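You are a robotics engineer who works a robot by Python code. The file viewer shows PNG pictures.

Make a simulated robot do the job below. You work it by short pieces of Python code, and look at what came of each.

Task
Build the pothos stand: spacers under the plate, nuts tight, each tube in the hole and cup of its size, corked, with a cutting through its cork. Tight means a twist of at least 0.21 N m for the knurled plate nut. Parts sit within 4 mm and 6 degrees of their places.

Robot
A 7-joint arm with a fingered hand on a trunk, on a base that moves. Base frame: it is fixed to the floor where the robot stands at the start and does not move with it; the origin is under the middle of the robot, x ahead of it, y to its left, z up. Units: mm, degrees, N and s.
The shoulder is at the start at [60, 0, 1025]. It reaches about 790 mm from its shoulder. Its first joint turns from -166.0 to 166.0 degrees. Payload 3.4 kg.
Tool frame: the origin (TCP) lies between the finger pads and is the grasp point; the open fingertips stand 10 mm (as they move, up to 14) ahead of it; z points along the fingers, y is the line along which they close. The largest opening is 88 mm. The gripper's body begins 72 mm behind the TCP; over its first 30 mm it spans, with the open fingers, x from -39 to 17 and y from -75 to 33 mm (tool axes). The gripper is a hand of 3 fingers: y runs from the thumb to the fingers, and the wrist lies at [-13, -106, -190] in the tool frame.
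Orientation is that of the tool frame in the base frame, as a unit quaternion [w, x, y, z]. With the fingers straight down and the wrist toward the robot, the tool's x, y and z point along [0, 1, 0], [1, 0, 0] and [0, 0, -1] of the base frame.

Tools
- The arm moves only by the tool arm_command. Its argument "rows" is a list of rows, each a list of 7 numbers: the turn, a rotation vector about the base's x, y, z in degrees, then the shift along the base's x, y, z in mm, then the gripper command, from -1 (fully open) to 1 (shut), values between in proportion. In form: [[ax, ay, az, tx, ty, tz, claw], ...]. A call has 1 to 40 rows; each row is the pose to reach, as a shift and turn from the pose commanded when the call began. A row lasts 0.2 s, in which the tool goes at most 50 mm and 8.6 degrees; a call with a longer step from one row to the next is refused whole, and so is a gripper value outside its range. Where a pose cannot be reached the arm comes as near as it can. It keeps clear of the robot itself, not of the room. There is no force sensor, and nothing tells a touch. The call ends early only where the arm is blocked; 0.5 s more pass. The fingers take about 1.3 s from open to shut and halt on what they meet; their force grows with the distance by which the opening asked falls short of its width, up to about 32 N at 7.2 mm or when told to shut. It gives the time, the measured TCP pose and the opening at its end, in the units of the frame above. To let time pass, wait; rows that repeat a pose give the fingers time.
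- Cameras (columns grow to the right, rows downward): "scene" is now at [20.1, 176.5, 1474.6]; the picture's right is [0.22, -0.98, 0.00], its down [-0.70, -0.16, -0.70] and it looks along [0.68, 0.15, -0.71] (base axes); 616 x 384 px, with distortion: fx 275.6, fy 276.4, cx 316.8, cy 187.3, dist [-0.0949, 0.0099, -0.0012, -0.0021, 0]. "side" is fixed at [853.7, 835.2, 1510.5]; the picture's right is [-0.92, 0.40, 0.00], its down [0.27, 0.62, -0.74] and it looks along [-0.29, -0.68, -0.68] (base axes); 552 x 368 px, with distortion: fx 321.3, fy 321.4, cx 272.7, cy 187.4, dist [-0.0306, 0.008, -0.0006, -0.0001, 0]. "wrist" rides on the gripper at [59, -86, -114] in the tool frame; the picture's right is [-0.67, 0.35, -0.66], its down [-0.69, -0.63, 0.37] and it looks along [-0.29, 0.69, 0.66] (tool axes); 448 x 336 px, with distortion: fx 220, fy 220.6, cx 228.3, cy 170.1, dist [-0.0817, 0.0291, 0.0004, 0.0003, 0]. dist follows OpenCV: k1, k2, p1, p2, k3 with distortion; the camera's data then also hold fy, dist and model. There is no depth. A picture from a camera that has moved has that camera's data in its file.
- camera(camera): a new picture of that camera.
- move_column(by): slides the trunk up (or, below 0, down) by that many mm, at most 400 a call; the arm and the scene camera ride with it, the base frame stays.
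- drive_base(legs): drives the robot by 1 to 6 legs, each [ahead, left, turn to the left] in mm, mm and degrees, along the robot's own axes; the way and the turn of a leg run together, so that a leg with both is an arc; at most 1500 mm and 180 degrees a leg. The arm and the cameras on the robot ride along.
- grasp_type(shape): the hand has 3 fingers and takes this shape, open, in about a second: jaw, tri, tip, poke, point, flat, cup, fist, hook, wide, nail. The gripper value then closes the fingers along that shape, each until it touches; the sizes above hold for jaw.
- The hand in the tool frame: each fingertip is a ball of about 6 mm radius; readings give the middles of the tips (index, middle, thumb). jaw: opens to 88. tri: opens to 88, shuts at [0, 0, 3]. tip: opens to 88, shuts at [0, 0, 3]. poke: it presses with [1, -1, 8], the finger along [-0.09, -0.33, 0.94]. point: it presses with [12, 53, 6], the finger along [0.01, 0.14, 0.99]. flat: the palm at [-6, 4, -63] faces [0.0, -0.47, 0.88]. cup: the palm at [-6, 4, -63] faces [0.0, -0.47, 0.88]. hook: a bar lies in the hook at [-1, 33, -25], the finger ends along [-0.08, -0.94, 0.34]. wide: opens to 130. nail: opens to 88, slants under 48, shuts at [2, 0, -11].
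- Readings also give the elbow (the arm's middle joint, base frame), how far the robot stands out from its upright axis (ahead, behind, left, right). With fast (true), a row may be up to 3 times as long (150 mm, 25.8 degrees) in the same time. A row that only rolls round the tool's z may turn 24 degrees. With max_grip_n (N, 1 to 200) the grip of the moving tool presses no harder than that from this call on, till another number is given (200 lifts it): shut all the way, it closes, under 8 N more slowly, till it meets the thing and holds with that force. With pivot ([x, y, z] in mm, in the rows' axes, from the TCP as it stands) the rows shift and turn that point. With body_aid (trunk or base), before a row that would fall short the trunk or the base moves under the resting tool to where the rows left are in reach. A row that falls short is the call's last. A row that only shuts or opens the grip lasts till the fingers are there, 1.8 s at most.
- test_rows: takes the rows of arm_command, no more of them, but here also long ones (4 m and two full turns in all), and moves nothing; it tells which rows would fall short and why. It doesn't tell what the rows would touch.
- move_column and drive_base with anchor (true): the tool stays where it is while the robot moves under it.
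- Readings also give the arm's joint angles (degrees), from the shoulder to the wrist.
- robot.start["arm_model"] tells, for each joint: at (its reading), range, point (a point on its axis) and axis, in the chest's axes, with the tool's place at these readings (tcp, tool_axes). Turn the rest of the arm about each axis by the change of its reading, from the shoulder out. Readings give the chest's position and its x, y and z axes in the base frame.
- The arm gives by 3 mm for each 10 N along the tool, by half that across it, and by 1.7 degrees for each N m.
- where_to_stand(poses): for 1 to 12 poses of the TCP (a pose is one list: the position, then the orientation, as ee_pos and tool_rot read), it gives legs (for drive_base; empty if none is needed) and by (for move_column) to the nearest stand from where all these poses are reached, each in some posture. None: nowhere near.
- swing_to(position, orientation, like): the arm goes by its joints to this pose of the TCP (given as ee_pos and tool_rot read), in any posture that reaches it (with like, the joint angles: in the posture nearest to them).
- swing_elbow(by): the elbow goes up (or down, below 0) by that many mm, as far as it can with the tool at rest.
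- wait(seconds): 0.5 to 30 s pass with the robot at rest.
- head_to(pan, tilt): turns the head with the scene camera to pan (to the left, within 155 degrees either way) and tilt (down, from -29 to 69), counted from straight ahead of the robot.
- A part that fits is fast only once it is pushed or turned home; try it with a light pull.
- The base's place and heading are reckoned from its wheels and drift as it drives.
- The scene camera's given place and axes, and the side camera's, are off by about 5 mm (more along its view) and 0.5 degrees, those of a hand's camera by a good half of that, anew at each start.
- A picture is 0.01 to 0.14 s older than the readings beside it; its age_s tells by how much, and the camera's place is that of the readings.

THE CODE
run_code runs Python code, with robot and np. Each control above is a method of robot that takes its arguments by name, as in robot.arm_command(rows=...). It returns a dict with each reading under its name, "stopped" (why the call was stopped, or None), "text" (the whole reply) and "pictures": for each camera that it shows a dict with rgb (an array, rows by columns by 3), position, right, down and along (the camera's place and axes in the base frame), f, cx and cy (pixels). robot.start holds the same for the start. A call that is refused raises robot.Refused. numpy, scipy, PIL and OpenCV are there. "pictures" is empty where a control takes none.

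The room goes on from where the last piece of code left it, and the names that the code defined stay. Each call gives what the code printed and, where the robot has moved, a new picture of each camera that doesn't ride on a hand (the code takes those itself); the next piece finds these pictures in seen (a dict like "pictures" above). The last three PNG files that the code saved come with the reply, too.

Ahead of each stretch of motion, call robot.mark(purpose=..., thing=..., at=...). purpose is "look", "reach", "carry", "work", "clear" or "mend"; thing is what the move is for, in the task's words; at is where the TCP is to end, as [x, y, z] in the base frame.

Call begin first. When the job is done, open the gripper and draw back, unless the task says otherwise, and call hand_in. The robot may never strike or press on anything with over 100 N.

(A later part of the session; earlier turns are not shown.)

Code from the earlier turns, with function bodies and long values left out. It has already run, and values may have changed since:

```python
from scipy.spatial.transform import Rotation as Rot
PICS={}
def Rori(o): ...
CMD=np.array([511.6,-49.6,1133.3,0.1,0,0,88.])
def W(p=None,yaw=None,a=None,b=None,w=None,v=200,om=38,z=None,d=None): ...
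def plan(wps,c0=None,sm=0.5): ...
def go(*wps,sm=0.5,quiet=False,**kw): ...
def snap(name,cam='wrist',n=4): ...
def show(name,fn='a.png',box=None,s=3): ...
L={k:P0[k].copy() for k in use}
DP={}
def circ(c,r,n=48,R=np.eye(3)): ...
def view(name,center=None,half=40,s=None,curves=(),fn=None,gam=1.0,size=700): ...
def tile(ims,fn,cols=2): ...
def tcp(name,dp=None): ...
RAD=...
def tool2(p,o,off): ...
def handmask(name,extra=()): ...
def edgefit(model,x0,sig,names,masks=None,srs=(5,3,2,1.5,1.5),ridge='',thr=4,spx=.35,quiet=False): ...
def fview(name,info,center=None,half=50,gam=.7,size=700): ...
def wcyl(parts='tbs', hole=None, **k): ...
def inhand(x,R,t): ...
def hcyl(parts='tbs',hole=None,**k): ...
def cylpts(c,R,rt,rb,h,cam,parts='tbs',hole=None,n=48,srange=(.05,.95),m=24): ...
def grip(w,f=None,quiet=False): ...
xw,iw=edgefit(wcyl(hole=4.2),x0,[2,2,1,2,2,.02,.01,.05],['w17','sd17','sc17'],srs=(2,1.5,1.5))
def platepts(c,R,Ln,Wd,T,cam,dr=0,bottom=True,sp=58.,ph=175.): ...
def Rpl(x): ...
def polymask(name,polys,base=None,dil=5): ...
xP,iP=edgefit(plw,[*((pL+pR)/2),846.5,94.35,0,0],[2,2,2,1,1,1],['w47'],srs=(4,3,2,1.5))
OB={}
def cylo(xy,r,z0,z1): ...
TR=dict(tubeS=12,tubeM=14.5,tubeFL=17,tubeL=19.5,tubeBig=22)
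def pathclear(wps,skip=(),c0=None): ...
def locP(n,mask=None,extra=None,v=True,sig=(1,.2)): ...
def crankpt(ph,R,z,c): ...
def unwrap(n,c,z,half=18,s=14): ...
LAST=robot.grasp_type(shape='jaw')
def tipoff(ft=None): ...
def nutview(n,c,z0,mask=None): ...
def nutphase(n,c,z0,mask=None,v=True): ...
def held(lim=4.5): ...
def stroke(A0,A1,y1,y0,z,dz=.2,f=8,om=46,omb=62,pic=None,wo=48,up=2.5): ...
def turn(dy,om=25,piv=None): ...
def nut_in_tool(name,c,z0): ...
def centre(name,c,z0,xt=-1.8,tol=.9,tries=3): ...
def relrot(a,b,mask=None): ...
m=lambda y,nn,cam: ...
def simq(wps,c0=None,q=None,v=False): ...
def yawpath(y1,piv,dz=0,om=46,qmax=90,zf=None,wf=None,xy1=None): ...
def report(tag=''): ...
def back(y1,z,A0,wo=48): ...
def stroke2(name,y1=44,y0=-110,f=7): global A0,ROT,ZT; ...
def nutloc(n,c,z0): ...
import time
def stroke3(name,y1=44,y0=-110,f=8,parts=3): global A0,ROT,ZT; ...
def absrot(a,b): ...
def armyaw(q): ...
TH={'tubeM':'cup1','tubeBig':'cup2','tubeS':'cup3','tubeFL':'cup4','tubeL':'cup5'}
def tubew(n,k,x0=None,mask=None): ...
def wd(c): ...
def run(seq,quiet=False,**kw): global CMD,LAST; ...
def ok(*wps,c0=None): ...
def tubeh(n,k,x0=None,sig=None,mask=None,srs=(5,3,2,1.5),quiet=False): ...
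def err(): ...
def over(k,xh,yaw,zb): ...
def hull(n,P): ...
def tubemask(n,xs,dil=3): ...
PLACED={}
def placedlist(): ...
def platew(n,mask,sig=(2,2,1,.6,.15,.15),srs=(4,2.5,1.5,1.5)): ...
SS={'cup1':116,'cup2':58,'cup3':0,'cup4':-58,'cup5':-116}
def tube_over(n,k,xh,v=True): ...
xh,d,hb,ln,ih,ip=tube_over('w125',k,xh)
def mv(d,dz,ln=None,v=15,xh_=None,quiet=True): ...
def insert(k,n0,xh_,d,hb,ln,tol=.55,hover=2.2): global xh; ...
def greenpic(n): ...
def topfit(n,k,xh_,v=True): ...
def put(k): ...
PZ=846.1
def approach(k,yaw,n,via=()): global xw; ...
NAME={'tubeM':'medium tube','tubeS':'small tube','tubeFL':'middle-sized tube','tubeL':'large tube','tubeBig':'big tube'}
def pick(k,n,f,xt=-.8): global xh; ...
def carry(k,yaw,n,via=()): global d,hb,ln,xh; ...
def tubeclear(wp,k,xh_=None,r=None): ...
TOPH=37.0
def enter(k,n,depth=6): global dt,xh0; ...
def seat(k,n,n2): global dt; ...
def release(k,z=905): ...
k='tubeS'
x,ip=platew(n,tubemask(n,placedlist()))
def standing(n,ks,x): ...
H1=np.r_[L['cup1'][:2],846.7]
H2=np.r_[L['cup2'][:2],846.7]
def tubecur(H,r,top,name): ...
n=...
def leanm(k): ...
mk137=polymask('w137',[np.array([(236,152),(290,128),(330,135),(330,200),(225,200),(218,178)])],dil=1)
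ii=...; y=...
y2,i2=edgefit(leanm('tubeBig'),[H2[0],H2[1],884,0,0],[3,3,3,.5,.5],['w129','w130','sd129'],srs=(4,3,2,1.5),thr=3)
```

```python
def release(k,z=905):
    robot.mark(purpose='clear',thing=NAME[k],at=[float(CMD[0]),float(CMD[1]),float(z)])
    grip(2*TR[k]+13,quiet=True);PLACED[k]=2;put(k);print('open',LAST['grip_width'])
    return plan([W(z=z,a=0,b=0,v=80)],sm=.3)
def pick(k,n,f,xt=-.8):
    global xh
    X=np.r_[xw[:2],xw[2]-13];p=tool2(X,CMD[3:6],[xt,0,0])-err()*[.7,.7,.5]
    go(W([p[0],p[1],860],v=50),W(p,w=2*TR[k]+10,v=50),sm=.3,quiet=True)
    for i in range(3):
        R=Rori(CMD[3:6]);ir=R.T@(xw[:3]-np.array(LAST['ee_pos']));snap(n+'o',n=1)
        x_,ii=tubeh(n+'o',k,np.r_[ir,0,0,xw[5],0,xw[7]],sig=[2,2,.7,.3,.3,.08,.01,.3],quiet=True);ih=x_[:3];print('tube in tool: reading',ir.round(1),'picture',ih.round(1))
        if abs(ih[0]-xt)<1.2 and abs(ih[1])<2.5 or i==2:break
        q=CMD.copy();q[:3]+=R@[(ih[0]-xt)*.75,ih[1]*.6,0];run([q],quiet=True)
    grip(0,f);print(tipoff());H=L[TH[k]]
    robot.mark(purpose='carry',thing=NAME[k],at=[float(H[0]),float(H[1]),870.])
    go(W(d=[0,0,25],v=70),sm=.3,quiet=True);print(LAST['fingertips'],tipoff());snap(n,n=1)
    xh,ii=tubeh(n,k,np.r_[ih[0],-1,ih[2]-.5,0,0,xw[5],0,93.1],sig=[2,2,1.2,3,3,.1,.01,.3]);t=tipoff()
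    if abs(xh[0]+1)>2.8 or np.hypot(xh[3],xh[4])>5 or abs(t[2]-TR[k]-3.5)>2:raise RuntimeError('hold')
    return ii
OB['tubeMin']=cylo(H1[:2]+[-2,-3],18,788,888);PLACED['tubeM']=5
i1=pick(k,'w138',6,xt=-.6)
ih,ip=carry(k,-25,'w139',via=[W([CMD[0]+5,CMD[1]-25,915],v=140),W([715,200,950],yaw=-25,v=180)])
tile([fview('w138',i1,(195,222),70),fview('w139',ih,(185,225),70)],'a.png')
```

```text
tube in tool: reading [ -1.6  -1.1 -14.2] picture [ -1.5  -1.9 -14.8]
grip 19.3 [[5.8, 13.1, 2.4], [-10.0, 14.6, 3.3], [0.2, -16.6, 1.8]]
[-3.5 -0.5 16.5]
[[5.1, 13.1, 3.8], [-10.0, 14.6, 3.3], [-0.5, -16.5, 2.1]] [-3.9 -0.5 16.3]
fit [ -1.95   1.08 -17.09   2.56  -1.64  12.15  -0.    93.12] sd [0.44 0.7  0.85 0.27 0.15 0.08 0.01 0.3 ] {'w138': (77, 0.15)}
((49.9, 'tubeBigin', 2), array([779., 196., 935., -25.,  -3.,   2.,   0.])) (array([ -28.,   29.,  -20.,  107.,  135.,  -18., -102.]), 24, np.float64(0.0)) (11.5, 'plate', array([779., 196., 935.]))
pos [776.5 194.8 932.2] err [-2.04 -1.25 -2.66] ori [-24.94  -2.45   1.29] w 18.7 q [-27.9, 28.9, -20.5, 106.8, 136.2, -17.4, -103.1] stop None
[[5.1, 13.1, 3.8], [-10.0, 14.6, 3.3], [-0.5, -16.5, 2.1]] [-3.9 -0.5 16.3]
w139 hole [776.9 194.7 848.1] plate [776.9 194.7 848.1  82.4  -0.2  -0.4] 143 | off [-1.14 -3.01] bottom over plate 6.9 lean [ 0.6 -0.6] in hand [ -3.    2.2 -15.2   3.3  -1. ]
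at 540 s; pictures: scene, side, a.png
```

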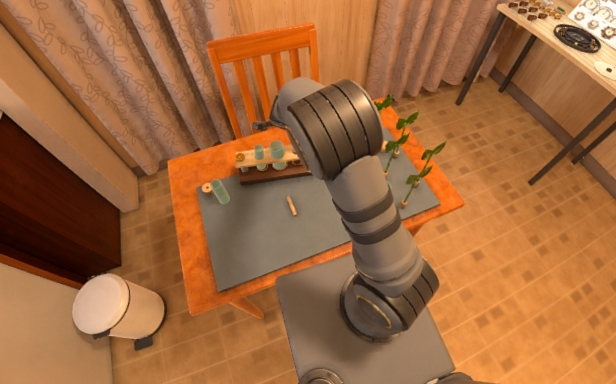

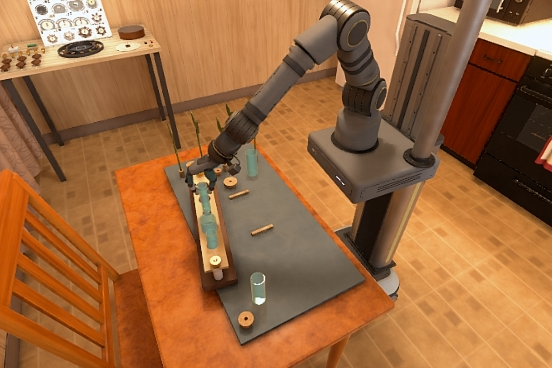

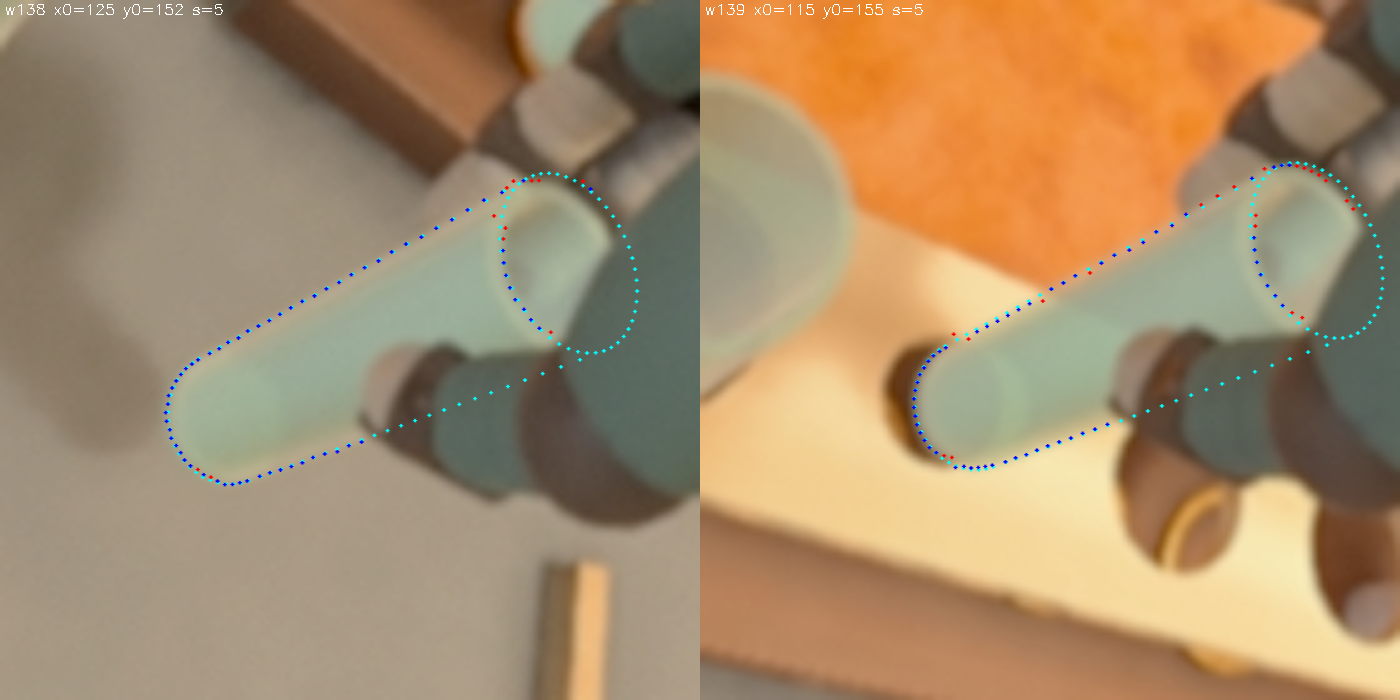

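```python
ims=[]
for x0 in([-2,-1,-14,0,-1],[-2.5,-.5,-13,1,-1]):
    x_,ii=tubeh('w139',k,np.r_[x0,12.1,0,93.1],sig=[1.5,1.5,.8,2,2,.05,.01,.15],srs=(2,1.5,1.2));ims.append(fview('w139',ii,(205,220),55))
xh,d,hb,ln,ih,ip=tube_over('w139',k,x_);ims.append(fview('w139',ih,(205,220),55));ims.append(fview('w139',ip,(190,235),80))
tile(ims,'a.png')
```

```text
fit [ -1.37  -0.54 -12.75   0.92  -2.58  12.02  -0.    93.14] sd [0.34 0.61 0.59 0.3  0.15 0.05 0.01 0.15] {'w139': (70, 0.25)}
fit [ -1.78   0.21 -11.99   1.24  -2.47  12.03  -0.    93.14] sd [0.34 0.61 0.59 0.31 0.15 0.04 0.01 0.15] {'w139': (71, 0.22)}
w139 hole [776.9 194.7 848.1] plate [776.9 194.7 848.1  82.4  -0.1  -0.4] 144 | off [-0.27 -4.72] bottom over plate 3.2 lean [-0.4  1.4] in hand [ -1.9   0.6 -11.5   1.5  -2.4]
at 540 s; pictures: a.png
```

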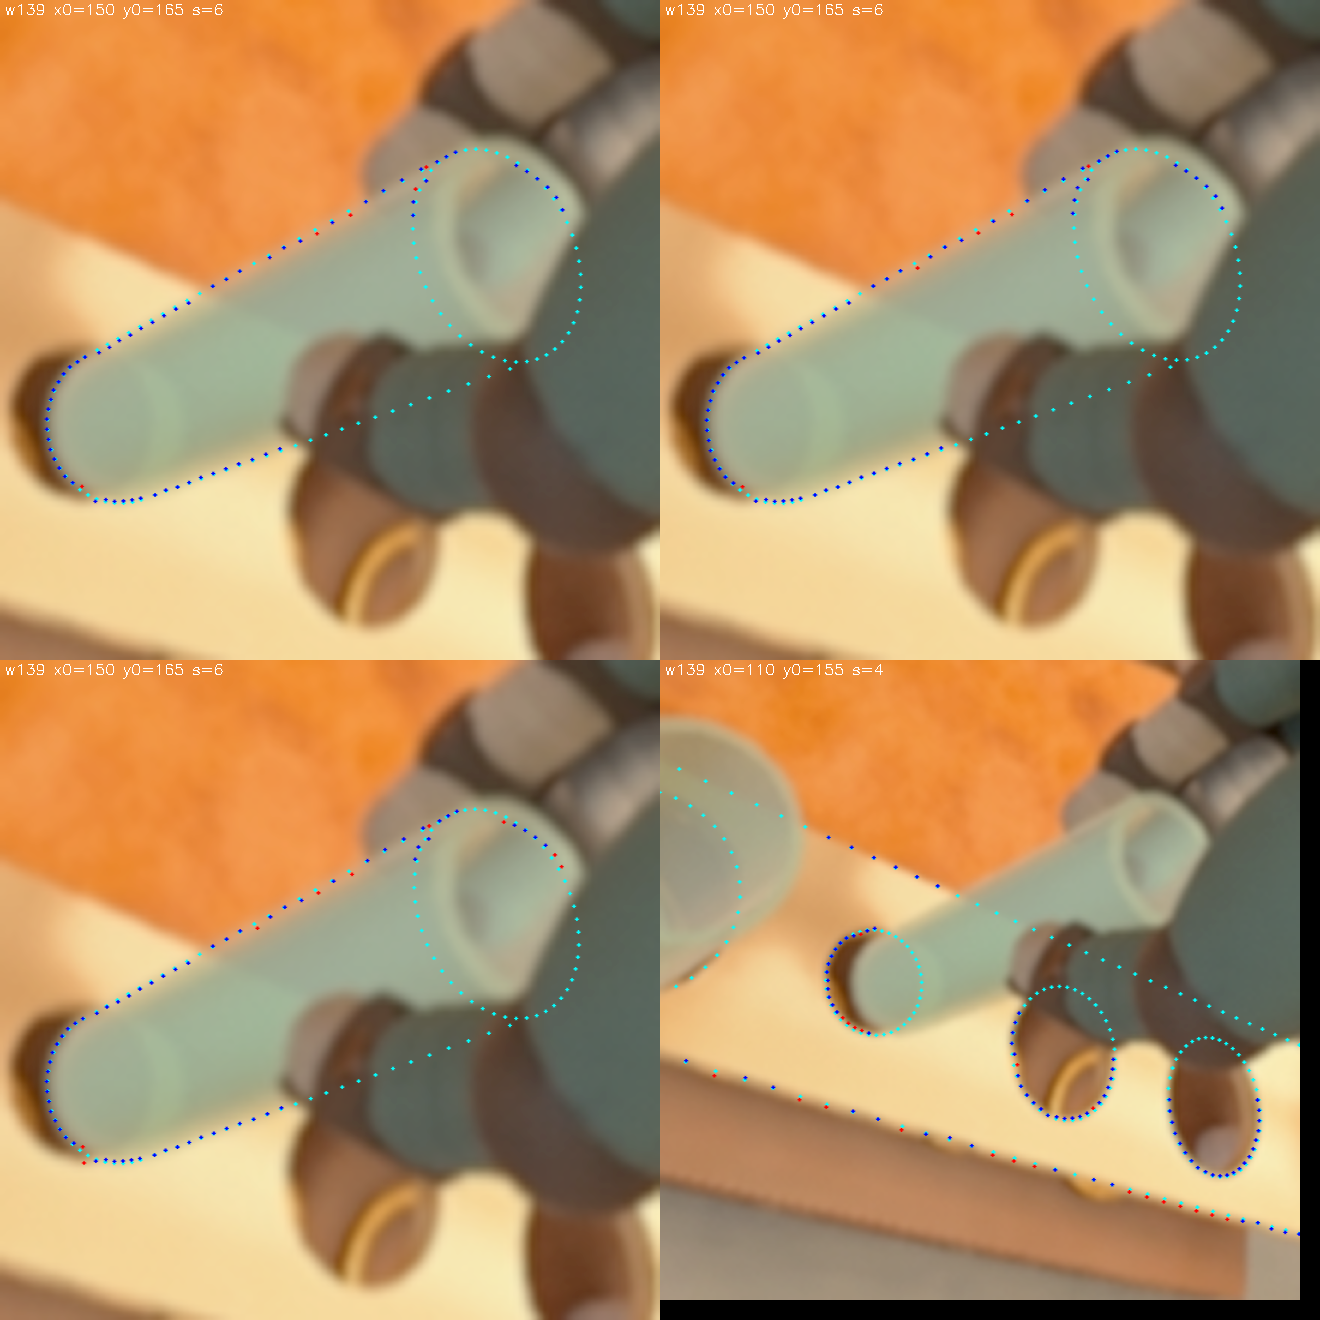

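```python
def tubeh(n,k,x0=None,sig=None,mask=None,srs=(2,1.5,1.2),quiet=False):
    x0=np.r_[-1,0,-13,0,0,TR[k]-.1,0,93] if x0 is None else x0
    def m(x,nn,cam):
        c,R=inhand(x,*tcp(nn));a=cylpts(c,R,x[5],x[5]+x[6],x[7],cam,'tsb');b=cylpts(c,R,x[5]-2.45,x[5]-2.45,1,cam,'t');return [np.concatenate(z) for z in zip(a,b)]
    best=None;sig=np.array(sig or[2,2,1.5,3,3,.15,.01,.4],float)
    for dx,dy in((0,0),(1.2,0),(-1.2,0),(0,1.2),(0,-1.2)):
        xs=np.array(x0,float);xs[:2]+=[dx,dy]
        xs=edgefit(hcyl('sb'),xs,np.r_[.2,.2,.2,sig[3:]],[n],masks={n:mask or handmask(n)},srs=(4,2),thr=3,quiet=True)[0] if sig[3]>1 else xs
        x,ii=edgefit(m,xs,sig,[n],masks={n:mask or handmask(n)},srs=(1.5,1.2),thr=3,quiet=True);sc=np.exp(-.5*(ii[n]['e']/.4)**2).sum()-.5*(((x-x0)/sig)[:3]**2).sum()
        if best is None or sc>best[0]:best=(sc,x,ii)
    if not quiet:print('in hand',best[1].round(1),'score %.0f'%best[0])
    return best[1],best[2]
t0=time.time();x_,ii=tubeh('w139',k,np.r_[-2.5,-.5,-14.6,1,-1.5,12.1,0,93.1],sig=[1.5,1,.6,2,2,.05,.01,.15]);print(time.time()-t0)
x8,i8=tubeh('w138',k,np.r_[-2.5,-.5,-14.6,1,-1.5,12.1,0,93.1],sig=[1.5,1,.6,2,2,.05,.01,.15])
xh,d,hb,ln,ih,ip=tube_over('w139',k,x_)
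tile([fview('w138',i8,(205,220),55),fview('w139',ih,(205,220),55)],'a.png')
```

```text
in hand [ -1.7   0.5 -14.9   2.2  -2.   12.   -0.   93.2] score 79
1.5468552112579346
in hand [ -2.    0.6 -14.8   1.7  -1.9  12.2   0.   93.1] score 84
w139 hole [776.9 194.7 848.1] plate [776.9 194.7 848.1  82.4  -0.2  -0.4] 143 | off [-1.3  -3.01] bottom over plate 6.9 lean [-0.1  0.8] in hand [ -1.4   0.1 -15.4   2.1  -2. ]
at 540 s; pictures: a.png
```

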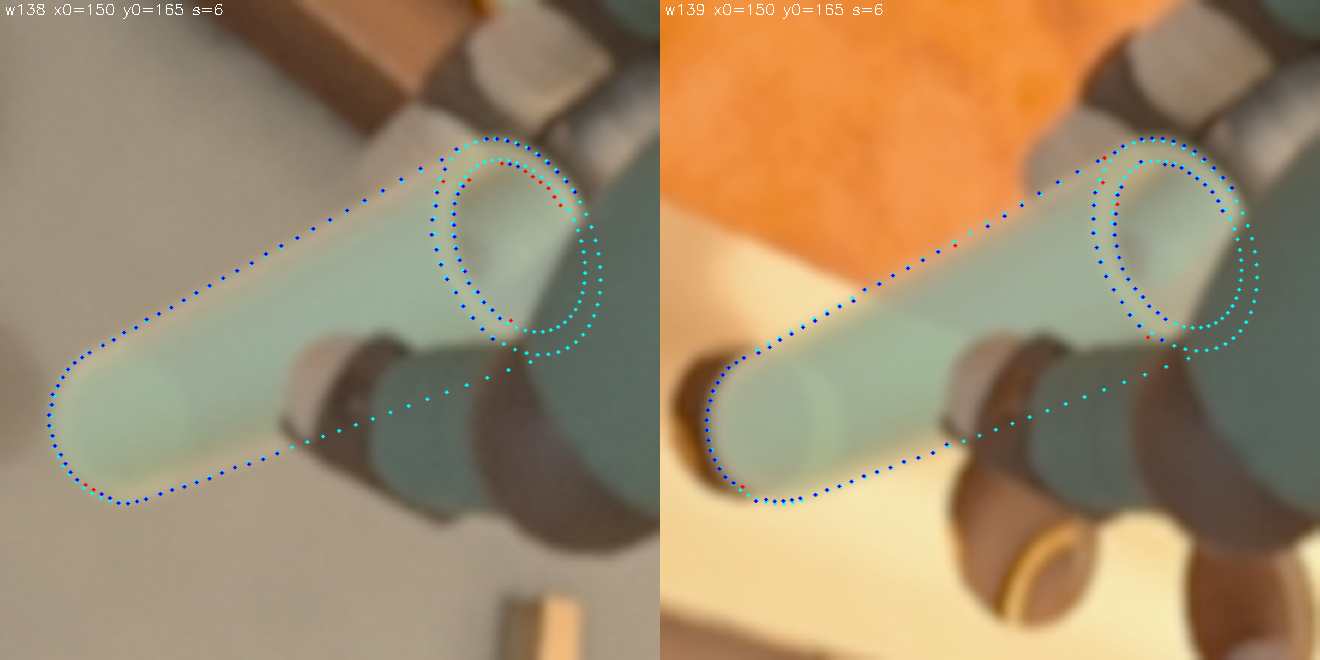

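```python
def fixed_over(n,k,xh_):
    R,t=tcp(n);c,Rt=inhand(xh_,R,t);x,ip=platew(n,tubemask(n,[(c,Rt,xh_[5],xh_[7])]+placedlist()));H=x[:3]+Rpl(x)[:,0]*SS[TH[k]];b=c-Rt[:,2]*xh_[7]
    print(n,'hole',H.round(1),'off',(b-H).round(1),'lean',np.degrees(Rt[:2,2]).round(1));return (b-H)[:2],b[2]-H[2],np.degrees(Rt[:2,2])
go(mv(d,5-hb,ln,v=15),sm=.2,quiet=True);snap('w140',n=2);d,hb,ln=fixed_over('w140',k,xh)
if np.linalg.norm(d)<2:
    ln=None;ii=enter(k,'w141');snap('sd141','side',n=2)
    tile([view('w140',(185,225),50),fview('w141',ii,(195,222),50)],'a.png')
```

```text
w140 hole [777.7 196.  848.3] off [1.8 0.1 5.2] lean [-0.4 -0.2]
w141 top-hole [-1.1 -4.4 88.3] in hand [ -4.2   0.3 -15.5] play [2.2 1.3] hole [776.5 197.5 848.6] 115 err [-0.5 -0.2 -0.7]
expected top 87.3 [[4.7, 12.1, 2.7], [-8.2, 13.9, 3.4], [0.8, -16.9, 2.7]]
at 543 s; pictures: scene, side, a.png
```

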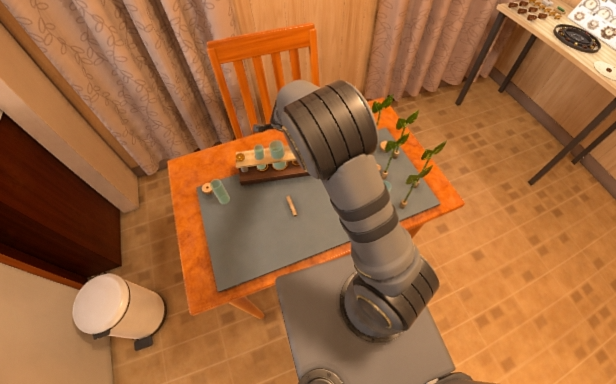

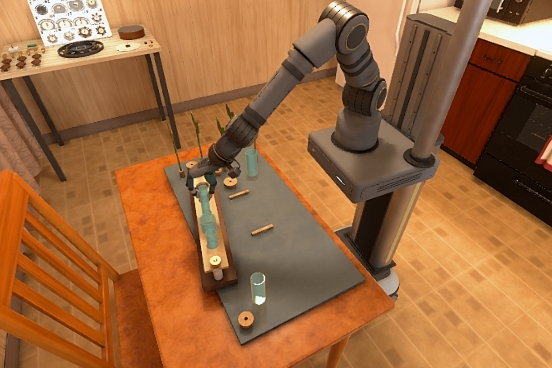

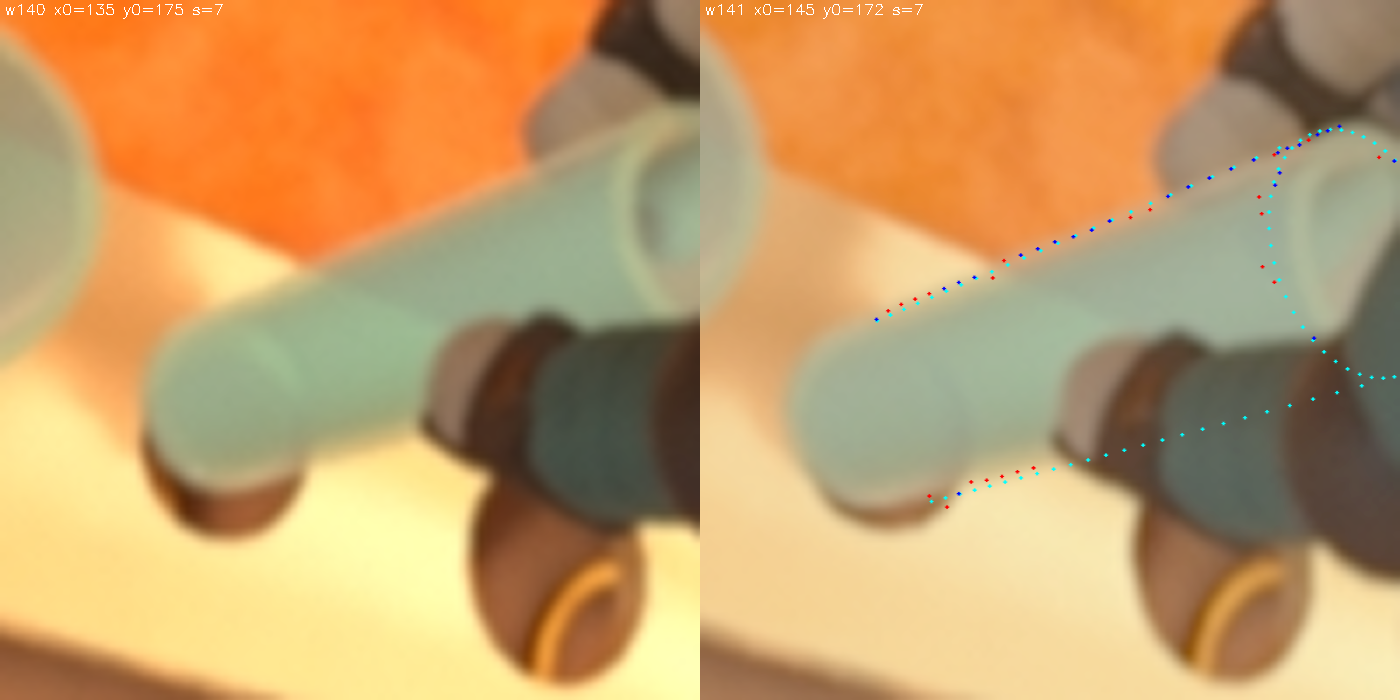

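```python
ims=[]
for n,x0 in(('w140',[-3,0,-15,0,3]),('w141',[-4,1,-18,0,3])):
    x_,ii=tubeh(n,k,np.r_[x0,12.1,0,93.1],sig=[2,1.5,3,3,3,.05,.01,.15]);fixed_over(n,k,x_);ims.append(fview(n,ii,(205,215),55));print(PICS[n]['fingertips'],tipoff(PICS[n]['fingertips']))
ims+=[view('sd141',[778,195,870],22),view('w141',(205,215),55)]
tile(ims,'a.png')
```

```text
in hand [ -2.6   0.3 -13.8   1.1   1.   12.   -0.   93.1] score 75
w140 hole [777.8 196.  848.2] off [5.1 2.7 4. ] lean [-2.5 -2.5]
[[5.1, 13.1, 3.8], [-8.2, 13.9, 3.4], [0.8, -16.9, 2.7]] [-2.4 -1.1 16.1]
in hand [ -5.    0.6 -17.2   1.2   2.6  12.   -0.   93.2] score 74
w141 hole [776.5 197.4 848.5] off [ 3.3  1.4 -2.8] lean [-2.8 -4. ]
[[4.7, 12.1, 2.7], [-8.2, 13.9, 3.4], [0.8, -16.9, 2.7]] [-3.8 -1.5 16. ]
at 543 s; pictures: a.png
```

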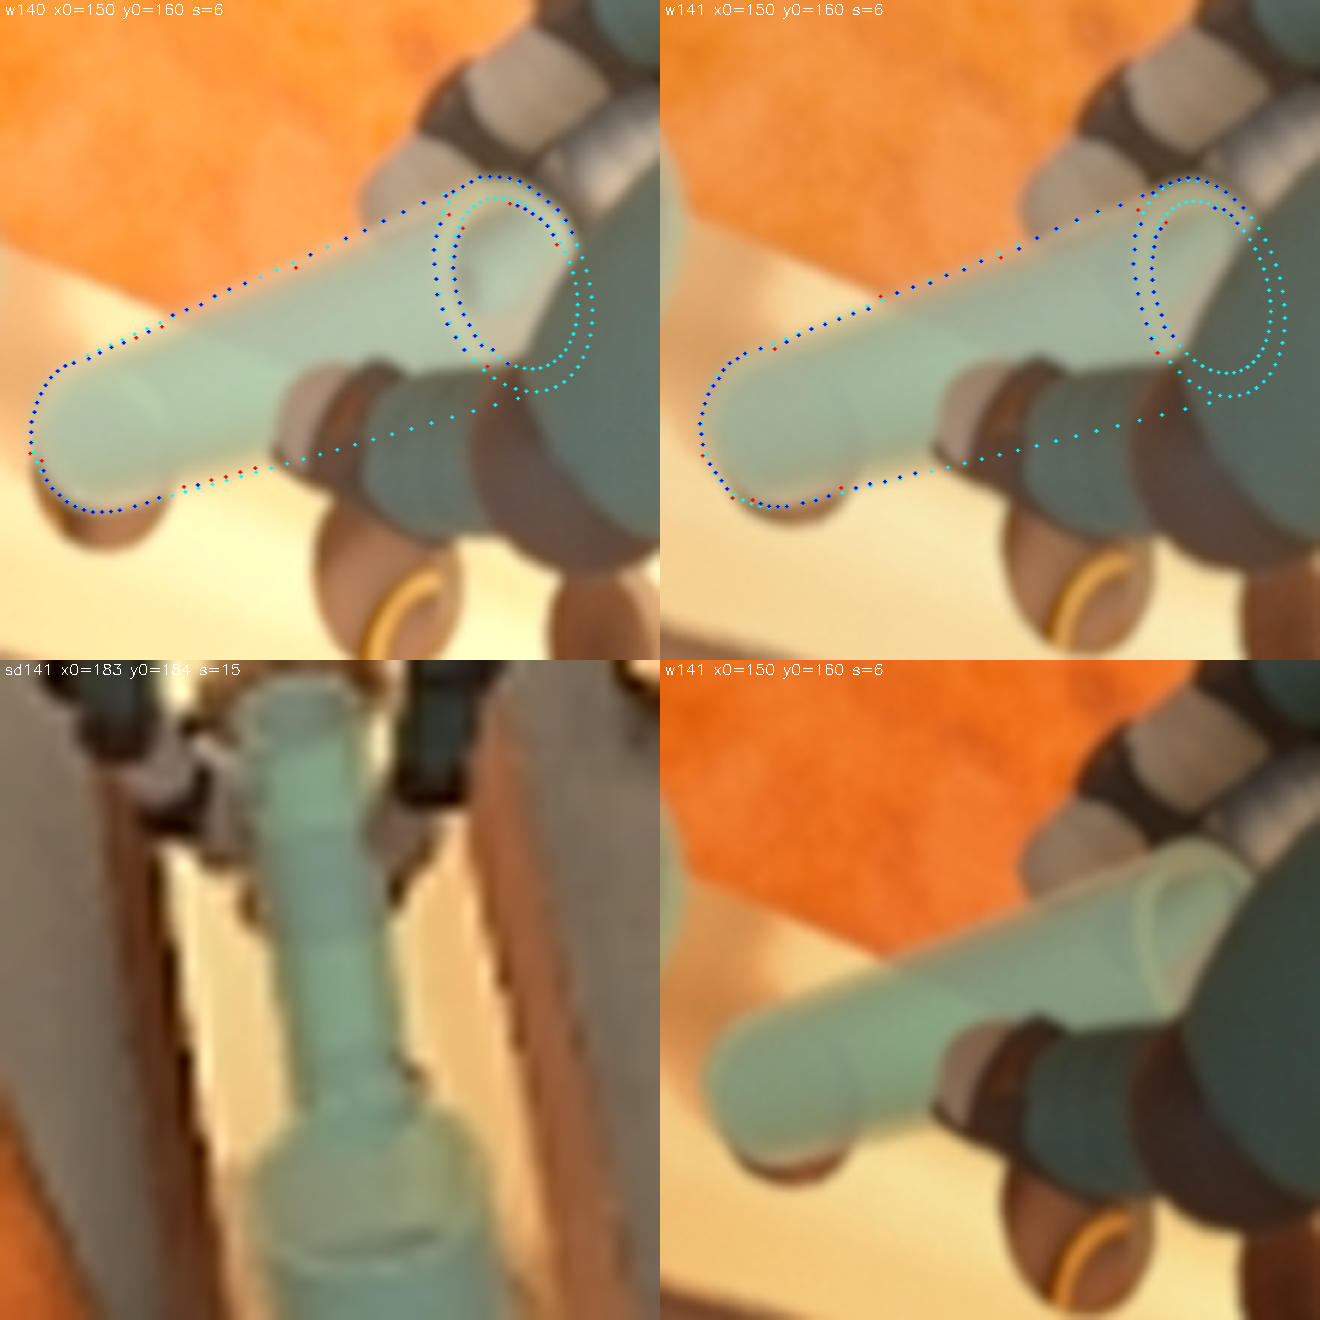

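```python
robot.mark(purpose='mend',thing='small tube',at=[float(L['cup3'][0]),float(L['cup3'][1]),870.])
xh=x_.copy();w0=W(d=[0,0,4.5],v=20);w1=mv(np.array([3.3,1.4]),6.,np.array([-2.8,-4.])*.8,v=15);go(w0,w1,sm=.2,quiet=True)
def free_over(n,k):
    global xh
    snap(n,n=1);xh,ii=tubeh(n,k,xh,sig=[1.5,1.2,1,2.5,2.5,.05,.01,.15]);print(tipoff());return (*fixed_over(n,k,xh),ii)
d,hb,ln,ii=free_over('w142',k);ims=[fview('w142',ii,(200,220),55)]
if np.linalg.norm(d)>1.3:
    go(mv(d*.85,min(0,3-hb),v=12),sm=.2,quiet=True);d,hb,ln,ii=free_over('w143',k);ims.append(fview('w143',ii,(200,220),55))
if np.linalg.norm(d)<1.5:
    go(mv(d*.6,-1,v=12),mv(d*.6,-hb-7,v=16),sm=.2,quiet=True);d,hb,ln,ii=free_over('w144',k);ims.append(fview('w144',ii,(200,220),55));print(err())
tile(ims,'a.png')
```

```text
in hand [ -3.7  -0.2 -17.    0.7   0.3  11.8  -0.   93.2] score 67
[-2.9 -1.1 15.9]
w142 hole [777.5 196.6 848.9] off [-0.8 -0.9  0.7] lean [-0.2  1.1]
in hand [ -4.2   0.  -17.2  -0.3  -0.6  11.9  -0.   93.2] score 80
[-3.5 -1.3 15.9]
w144 hole [777.3 197.5 850.4] off [ 1.2 -3.  -5.6] lean [-0.7  2.4]
[0.98 1.14 0.5 ]
at 545 s; pictures: scene, side, a.png
```

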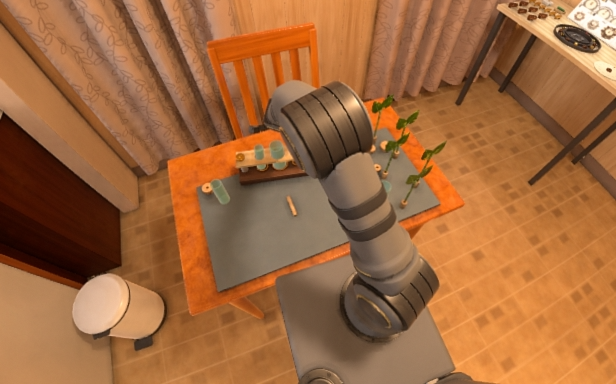

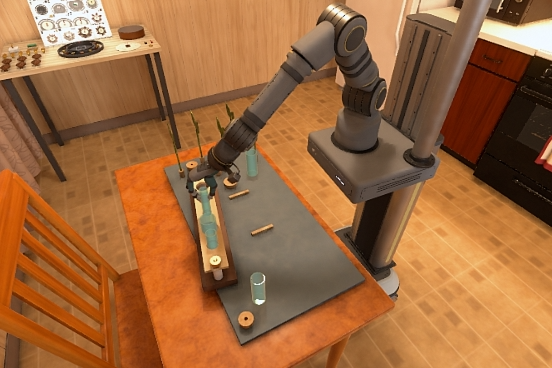

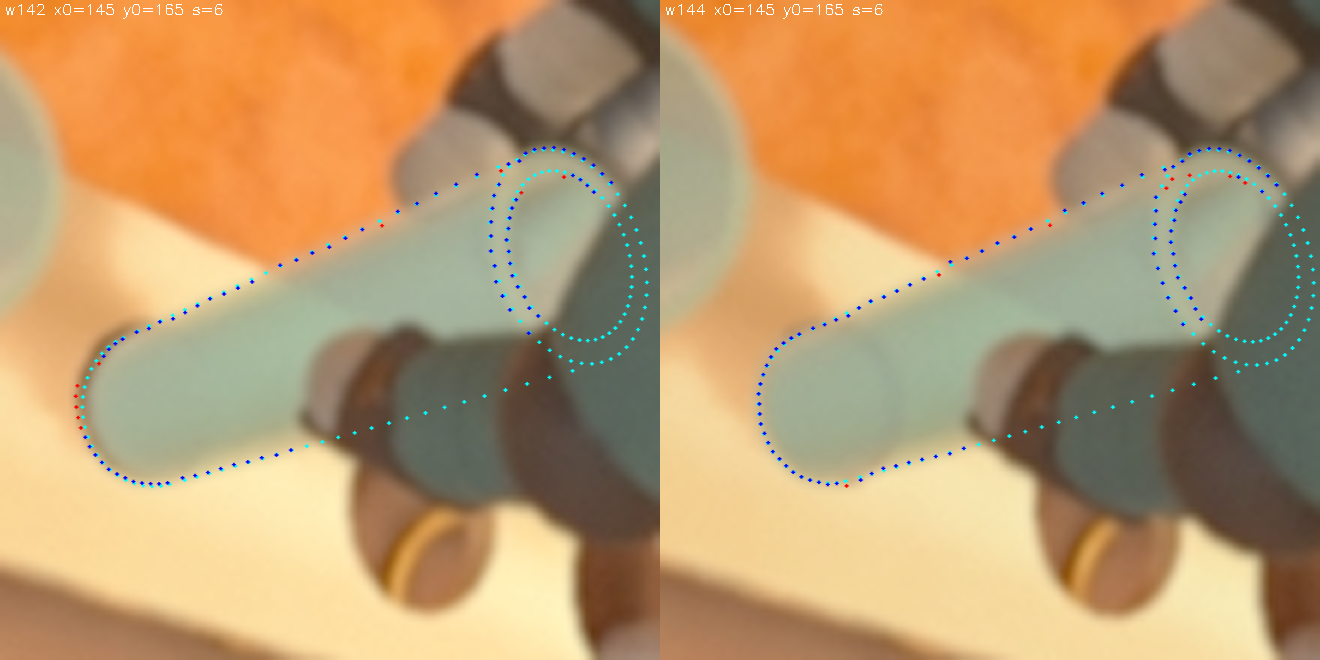

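```python
def platew(n,mask,sig=(2,2,.5,.6,.12,.12,.5),srs=(4,2.5,1.5,1.5)):
    m=lambda x,nn,cam:platepts(x[:3],Rpl(x),380.6+2*x[6],58.4+2*x[6],8,cam,-.2-x[6],False,58.,174.95)
    x,ii=edgefit(m,[*xP[:2],PZ,xP[3],0,0,0],sig,[n],masks={n:mask},srs=srs,quiet=True);return x,ii
def topfit(n,k,xh_,v=True):
    R,t=tcp(n);c,Rt=inhand(xh_,R,t);H0=np.r_[L[TH[k]][:2],PZ];x,ip=platew(n,tubemask(n,[(c,Rot.align_vectors([c-H0],[[0,0,1]])[0].as_matrix(),TR[k]+1.5,c[2]-PZ)]+placedlist()));H=x[:3]+Rpl(x)[:,0]*SS[TH[k]]
    def m(y,nn,cam):
        Hm=H+[y[3],y[4],-4];u=y[:3]-Hm;Rr=Rot.align_vectors([u],[[0,0,1]])[0].as_matrix();a=cylpts(y[:3],Rr,TR[k],TR[k],np.linalg.norm(u)-4,cam,'ts',srange=(.05,.9));b=cylpts(y[:3],Rr,TR[k]-2.45,TR[k]-2.45,1,cam,'t');return [np.concatenate(z) for z in zip(a,b)]
    best=None
    for dd in([0,0,0],[0,0,1.6],[1,0,0],[-1,0,0]):
        y,ii=edgefit(m,np.r_[c+R@[dd[0],0,-dd[2]],0,0],[1.2,1.2,.8,.4,.4],[n],masks={n:handmask(n)},srs=(1.5,1.2),thr=3,quiet=True);sc=np.exp(-.5*(ii[n]['e']/.4)**2).sum()
        if best is None or sc>best[0]:best=(sc,y,ii)
    sc,y,ii=best
    if v:print(n,'top-hole',(y[:3]-H).round(1),'in hand',(R.T@(y[:3]-t)).round(1),'play',y[3:].round(1),'hole',H.round(1),'glare %.1f'%x[6],'err',(np.array(PICS[n]['ee_pos'])-PICS[n]['cmd'][:3]).round(1),'score %.0f'%sc)
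    return y[:3]-H,ii,ip
xh0=xh.copy();dt,ii,ip=topfit('w144',k,xh0);topfit('w128','tubeBig',np.r_[-.9,-2.3,-14.6,-.7,-.5,21.9,0,93.1]);topfit('w135','tubeM',np.r_[-3.8,.3,-14.4,1,1,14.6,0,93.1])
def seat(k,n,n2):
    global dt
    go(W(d=[-dt[0]*.8,-dt[1]*.8,-8],v=22),W(d=[0,0,TOPH+8-dt[2]+8],v=40),sm=.3,quiet=True);snap(n,n=2);dt,i1,ip=topfit(n,k,xh0)
    go(W(d=[-dt[0]*.7,-dt[1]*.7,-2],v=12),W(d=[0,0,TOPH-dt[2]-1.2+2],v=16),sm=.2,quiet=True);snap(n2,n=2);dt,i2,ip=topfit(n2,k,xh0);return i2
if dt[2]<91:
    ii=seat(k,'w145','w146');snap('sd146','side',n=2);print(LAST['fingertips'])
    tile([fview('w146',ii,(205,215),55),view('w146',(200,225),100)],'a.png')
```

```text
w144 top-hole [-0.8  3.4 90.6] in hand [ -4.3  -0.  -17.2] play [ 0.3 -0.2] hole [778.  194.9 847.3] glare 0.6 err [1.  1.1 0.5] score 55
w128 top-hole [ 1.1  0.5 36.7] in hand [ -0.9  -2.  -15.2] play [0.9 0.4] hole [786.5 251.6 846. ] glare -0.1 err [0.5 0.6 2.9] score 58
w135 top-hole [-0.6 -0.5 38.9] in hand [ -4.3   0.4 -14.4] play [-0.1 -0. ] hole [793.3 308.2 846.5] glare 0.7 err [-1.  -1.  -0.8] score 47
w145 top-hole [-0.5 -0.1 44.7] in hand [ -4.6  -0.2 -18.1] play [-0.1  0.1] hole [777.2 194.3 846.8] glare 0.9 err [ 0.6 -0.6 -2. ] score 52
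w146 top-hole [ 0.4  0.7 37. ] in hand [ -4.9   0.8 -17.3] play [0.4 0.4] hole [778.1 193.2 845.5] glare 0.1 err [-0.1 -0.7 -0.9] score 54
[[4.9, 12.2, 3.6], [-8.2, 13.9, 3.4], [0.0, -16.9, 2.2]]
at 548 s; pictures: scene, side, a.png
```

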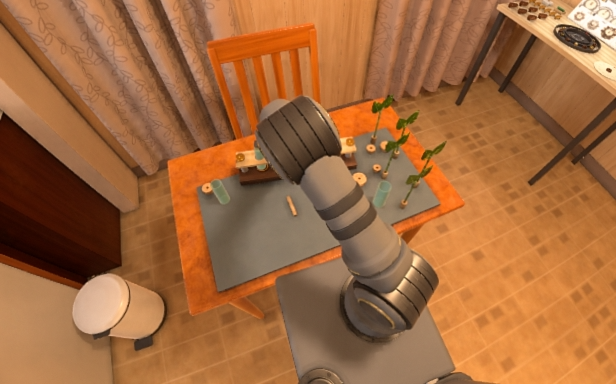

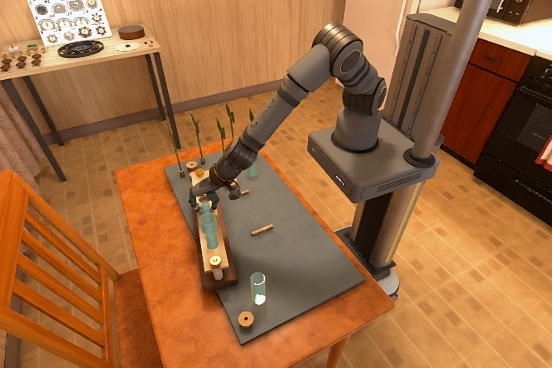

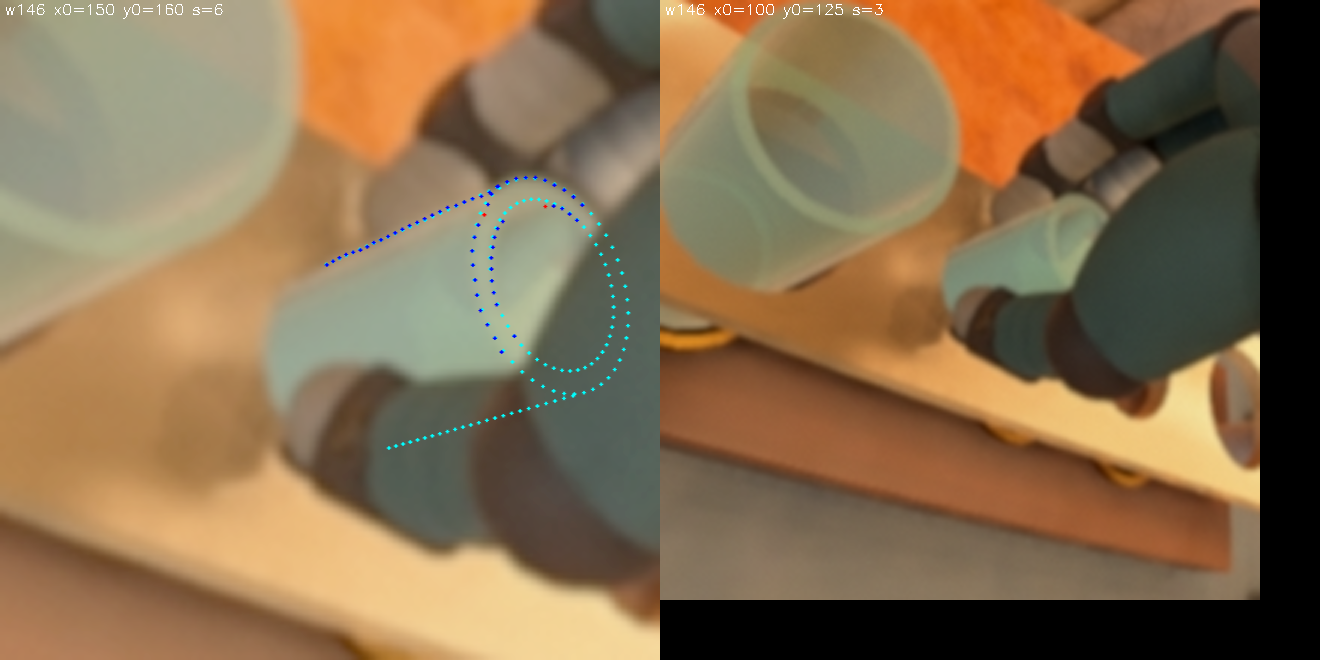

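```python
go(W(d=[0,0,-2],v=12),sm=.1,quiet=True);snap('w147',n=2);dt,ii,ip=topfit('w147',k,xh0)
if dt[2]<38:
    s=release(k,z=908);o=[-25,0,0];XM=np.array([791.0,304.8,903.]);p=tool2(XM,o,[-.8,0,0])
    robot.mark(purpose='mend',thing='medium tube',at=[float(p[0]),float(p[1]),874.])
    wp=[W(z=908,a=0,b=0,v=80),W([p[0],p[1]-10,908],w=43,v=150),W(p,v=60)];print(pathclear(wp,skip=('tubeSin',)))
    go(*wp,sm=.35);snap('w148',n=3);n='w148'
    x,ip=platew(n,tubemask(n,placedlist()));H=x[:3]+Rpl(x)[:,0]*116;print(H)
    m=lambda y,nn,cam:[np.concatenate(z) for z in zip(leanm('tubeM')(y,nn,cam),cylpts(y[:3],Rot.align_vectors([y[:3]-[H[0],H[1],842]],[[0,0,1]])[0].as_matrix(),12.05,12.05,1,cam,'t'))]
    y,ii=edgefit(m,[H[0]-3,H[1]-4.5,H[2]+40,0,0],[1.5,1.5,1,.5,.5],[n],srs=(3,2,1.5),thr=3);print(y[:3]-H)
    tile([fview(n,ii,(200,222),55),view(n,(224,168),165)],'a.png')
```

```text
w147 top-hole [-0.4  0.7 37. ] in hand [ -5.    0.8 -18.3] play [-0.   0.3] hole [777.8 193.8 845.7] glare 0.1 err [-0.2  0.4  0.6] score 52
open 36.1
((6.8, 'plate', 6), array([779., 199., 865., -25.,  -1.,  -2.,  37.]))
pos [790.  305.5 901. ] err [-1.34 -0.03 -2.  ] ori [-25.16   0.16  -0.04] w 42.2 q [-34.1, 41.5, -13.4, 90.6, 140.1, -30.2, -97.5] stop None
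[792.05 308.21 847.06]
fit [790.93 303.9  887.67  -0.7   -0.56] sd [0.18 0.23 0.34 0.24 0.4 ] {'w148': (98, 0.26)}
[-1.13 -4.3  40.61]
at 553 s; pictures: scene, side, a.png
```

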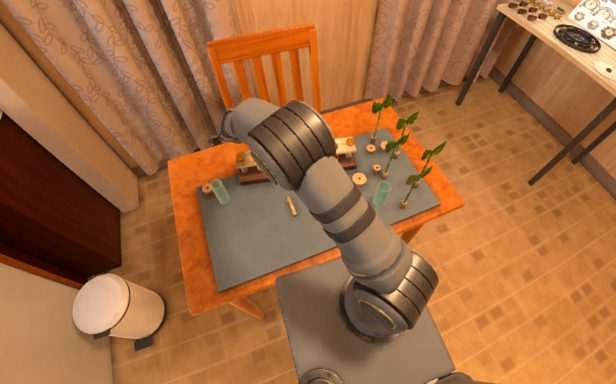

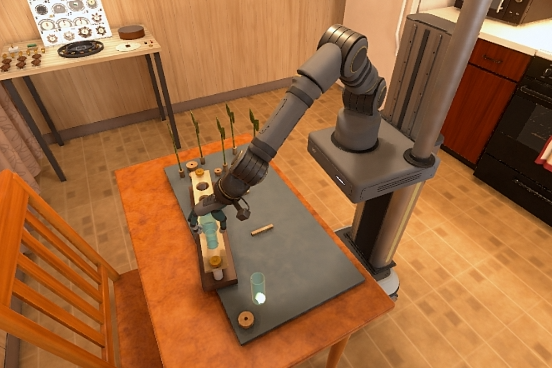

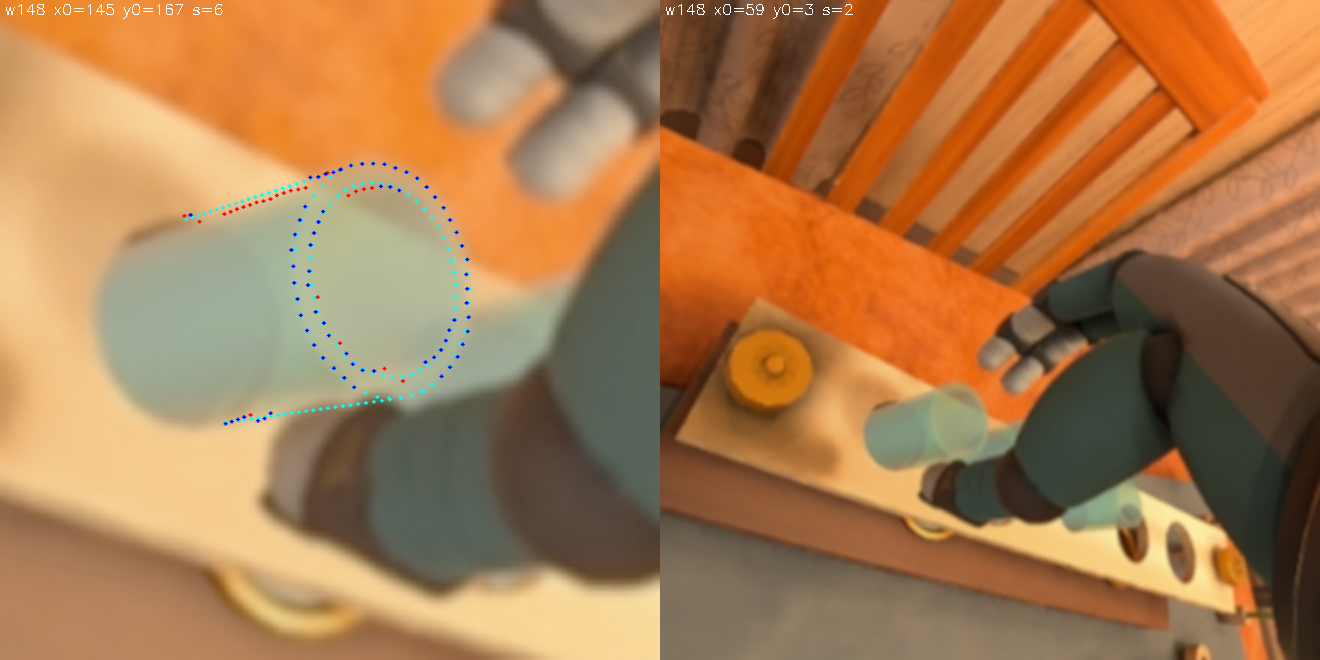

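```python
k='tubeM';PLACED.pop(k);p=tool2([791.6,305.4,875.],CMD[3:6],[-.6,0,0])-err()*[.5,.5,.5]
go(W(p,w=40,v=45),sm=.3,quiet=True);R=Rori(CMD[3:6]);ir=R.T@(y[:3]-np.array(LAST['ee_pos']));print(ir)
grip(0,7);print(tipoff());snap('w149',n=2);xh0=np.r_[ir,0,0,14.55,0,93.1];dt,ii,ip=topfit('w149',k,xh0);R,t=tcp('w149')
go(W(d=[0,0,2],v=12),W(d=[-dt[0],-dt[1],0],v=10),sm=.2,quiet=True);snap('w150',n=2);xh0[:2]=np.r_[tipoff()[:2]]*.5+ir[:2]*.5;dt,i2,ip=topfit('w150',k,xh0)
if np.linalg.norm(dt[:2])<2.2:
    go(W(d=[-dt[0]*.7,-dt[1]*.7,-1],v=10),W(d=[0,0,TOPH-dt[2]-2+1],v=14),sm=.2,quiet=True);snap('w151',n=2);dt,i2,ip=topfit('w151',k,xh0)
tile([fview('w149',ii,(205,215),55),fview(list(i2)[0],i2,(205,215),55)],'a.png')
```

```text
[ -2.45   0.18 -12.47]
grip 22.6 [[4.9, 18.5, 3.5], [-9.4, 15.7, 3.4], [-0.5, -18.3, 3.1]]
[ 1.   0.3 18.6]
w149 top-hole [-1.1 -3.4 42.4] in hand [ -0.3  -0.1 -13.1] play [-0.6 -0.7] hole [792.5 308.7 846.2] glare 0.9 err [-0.8  0.2 -0.7] score 43
w150 top-hole [ 1.3  0.3 44.3] in hand [  0.8  -0.5 -13.2] play [0.5 0.2] hole [793.4 309.  846.8] glare 0.8 err [ 1.2 -0.8 -0.7] score 48
w151 top-hole [-1.7 -1.3 38.6] in hand [ -0.7   0.1 -13.2] play [-0.3 -0.4] hole [795.  308.2 845.4] glare 0.9 err [ 0.7 -1.1  1.6] score 40
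at 558 s; pictures: scene, side, a.png
```

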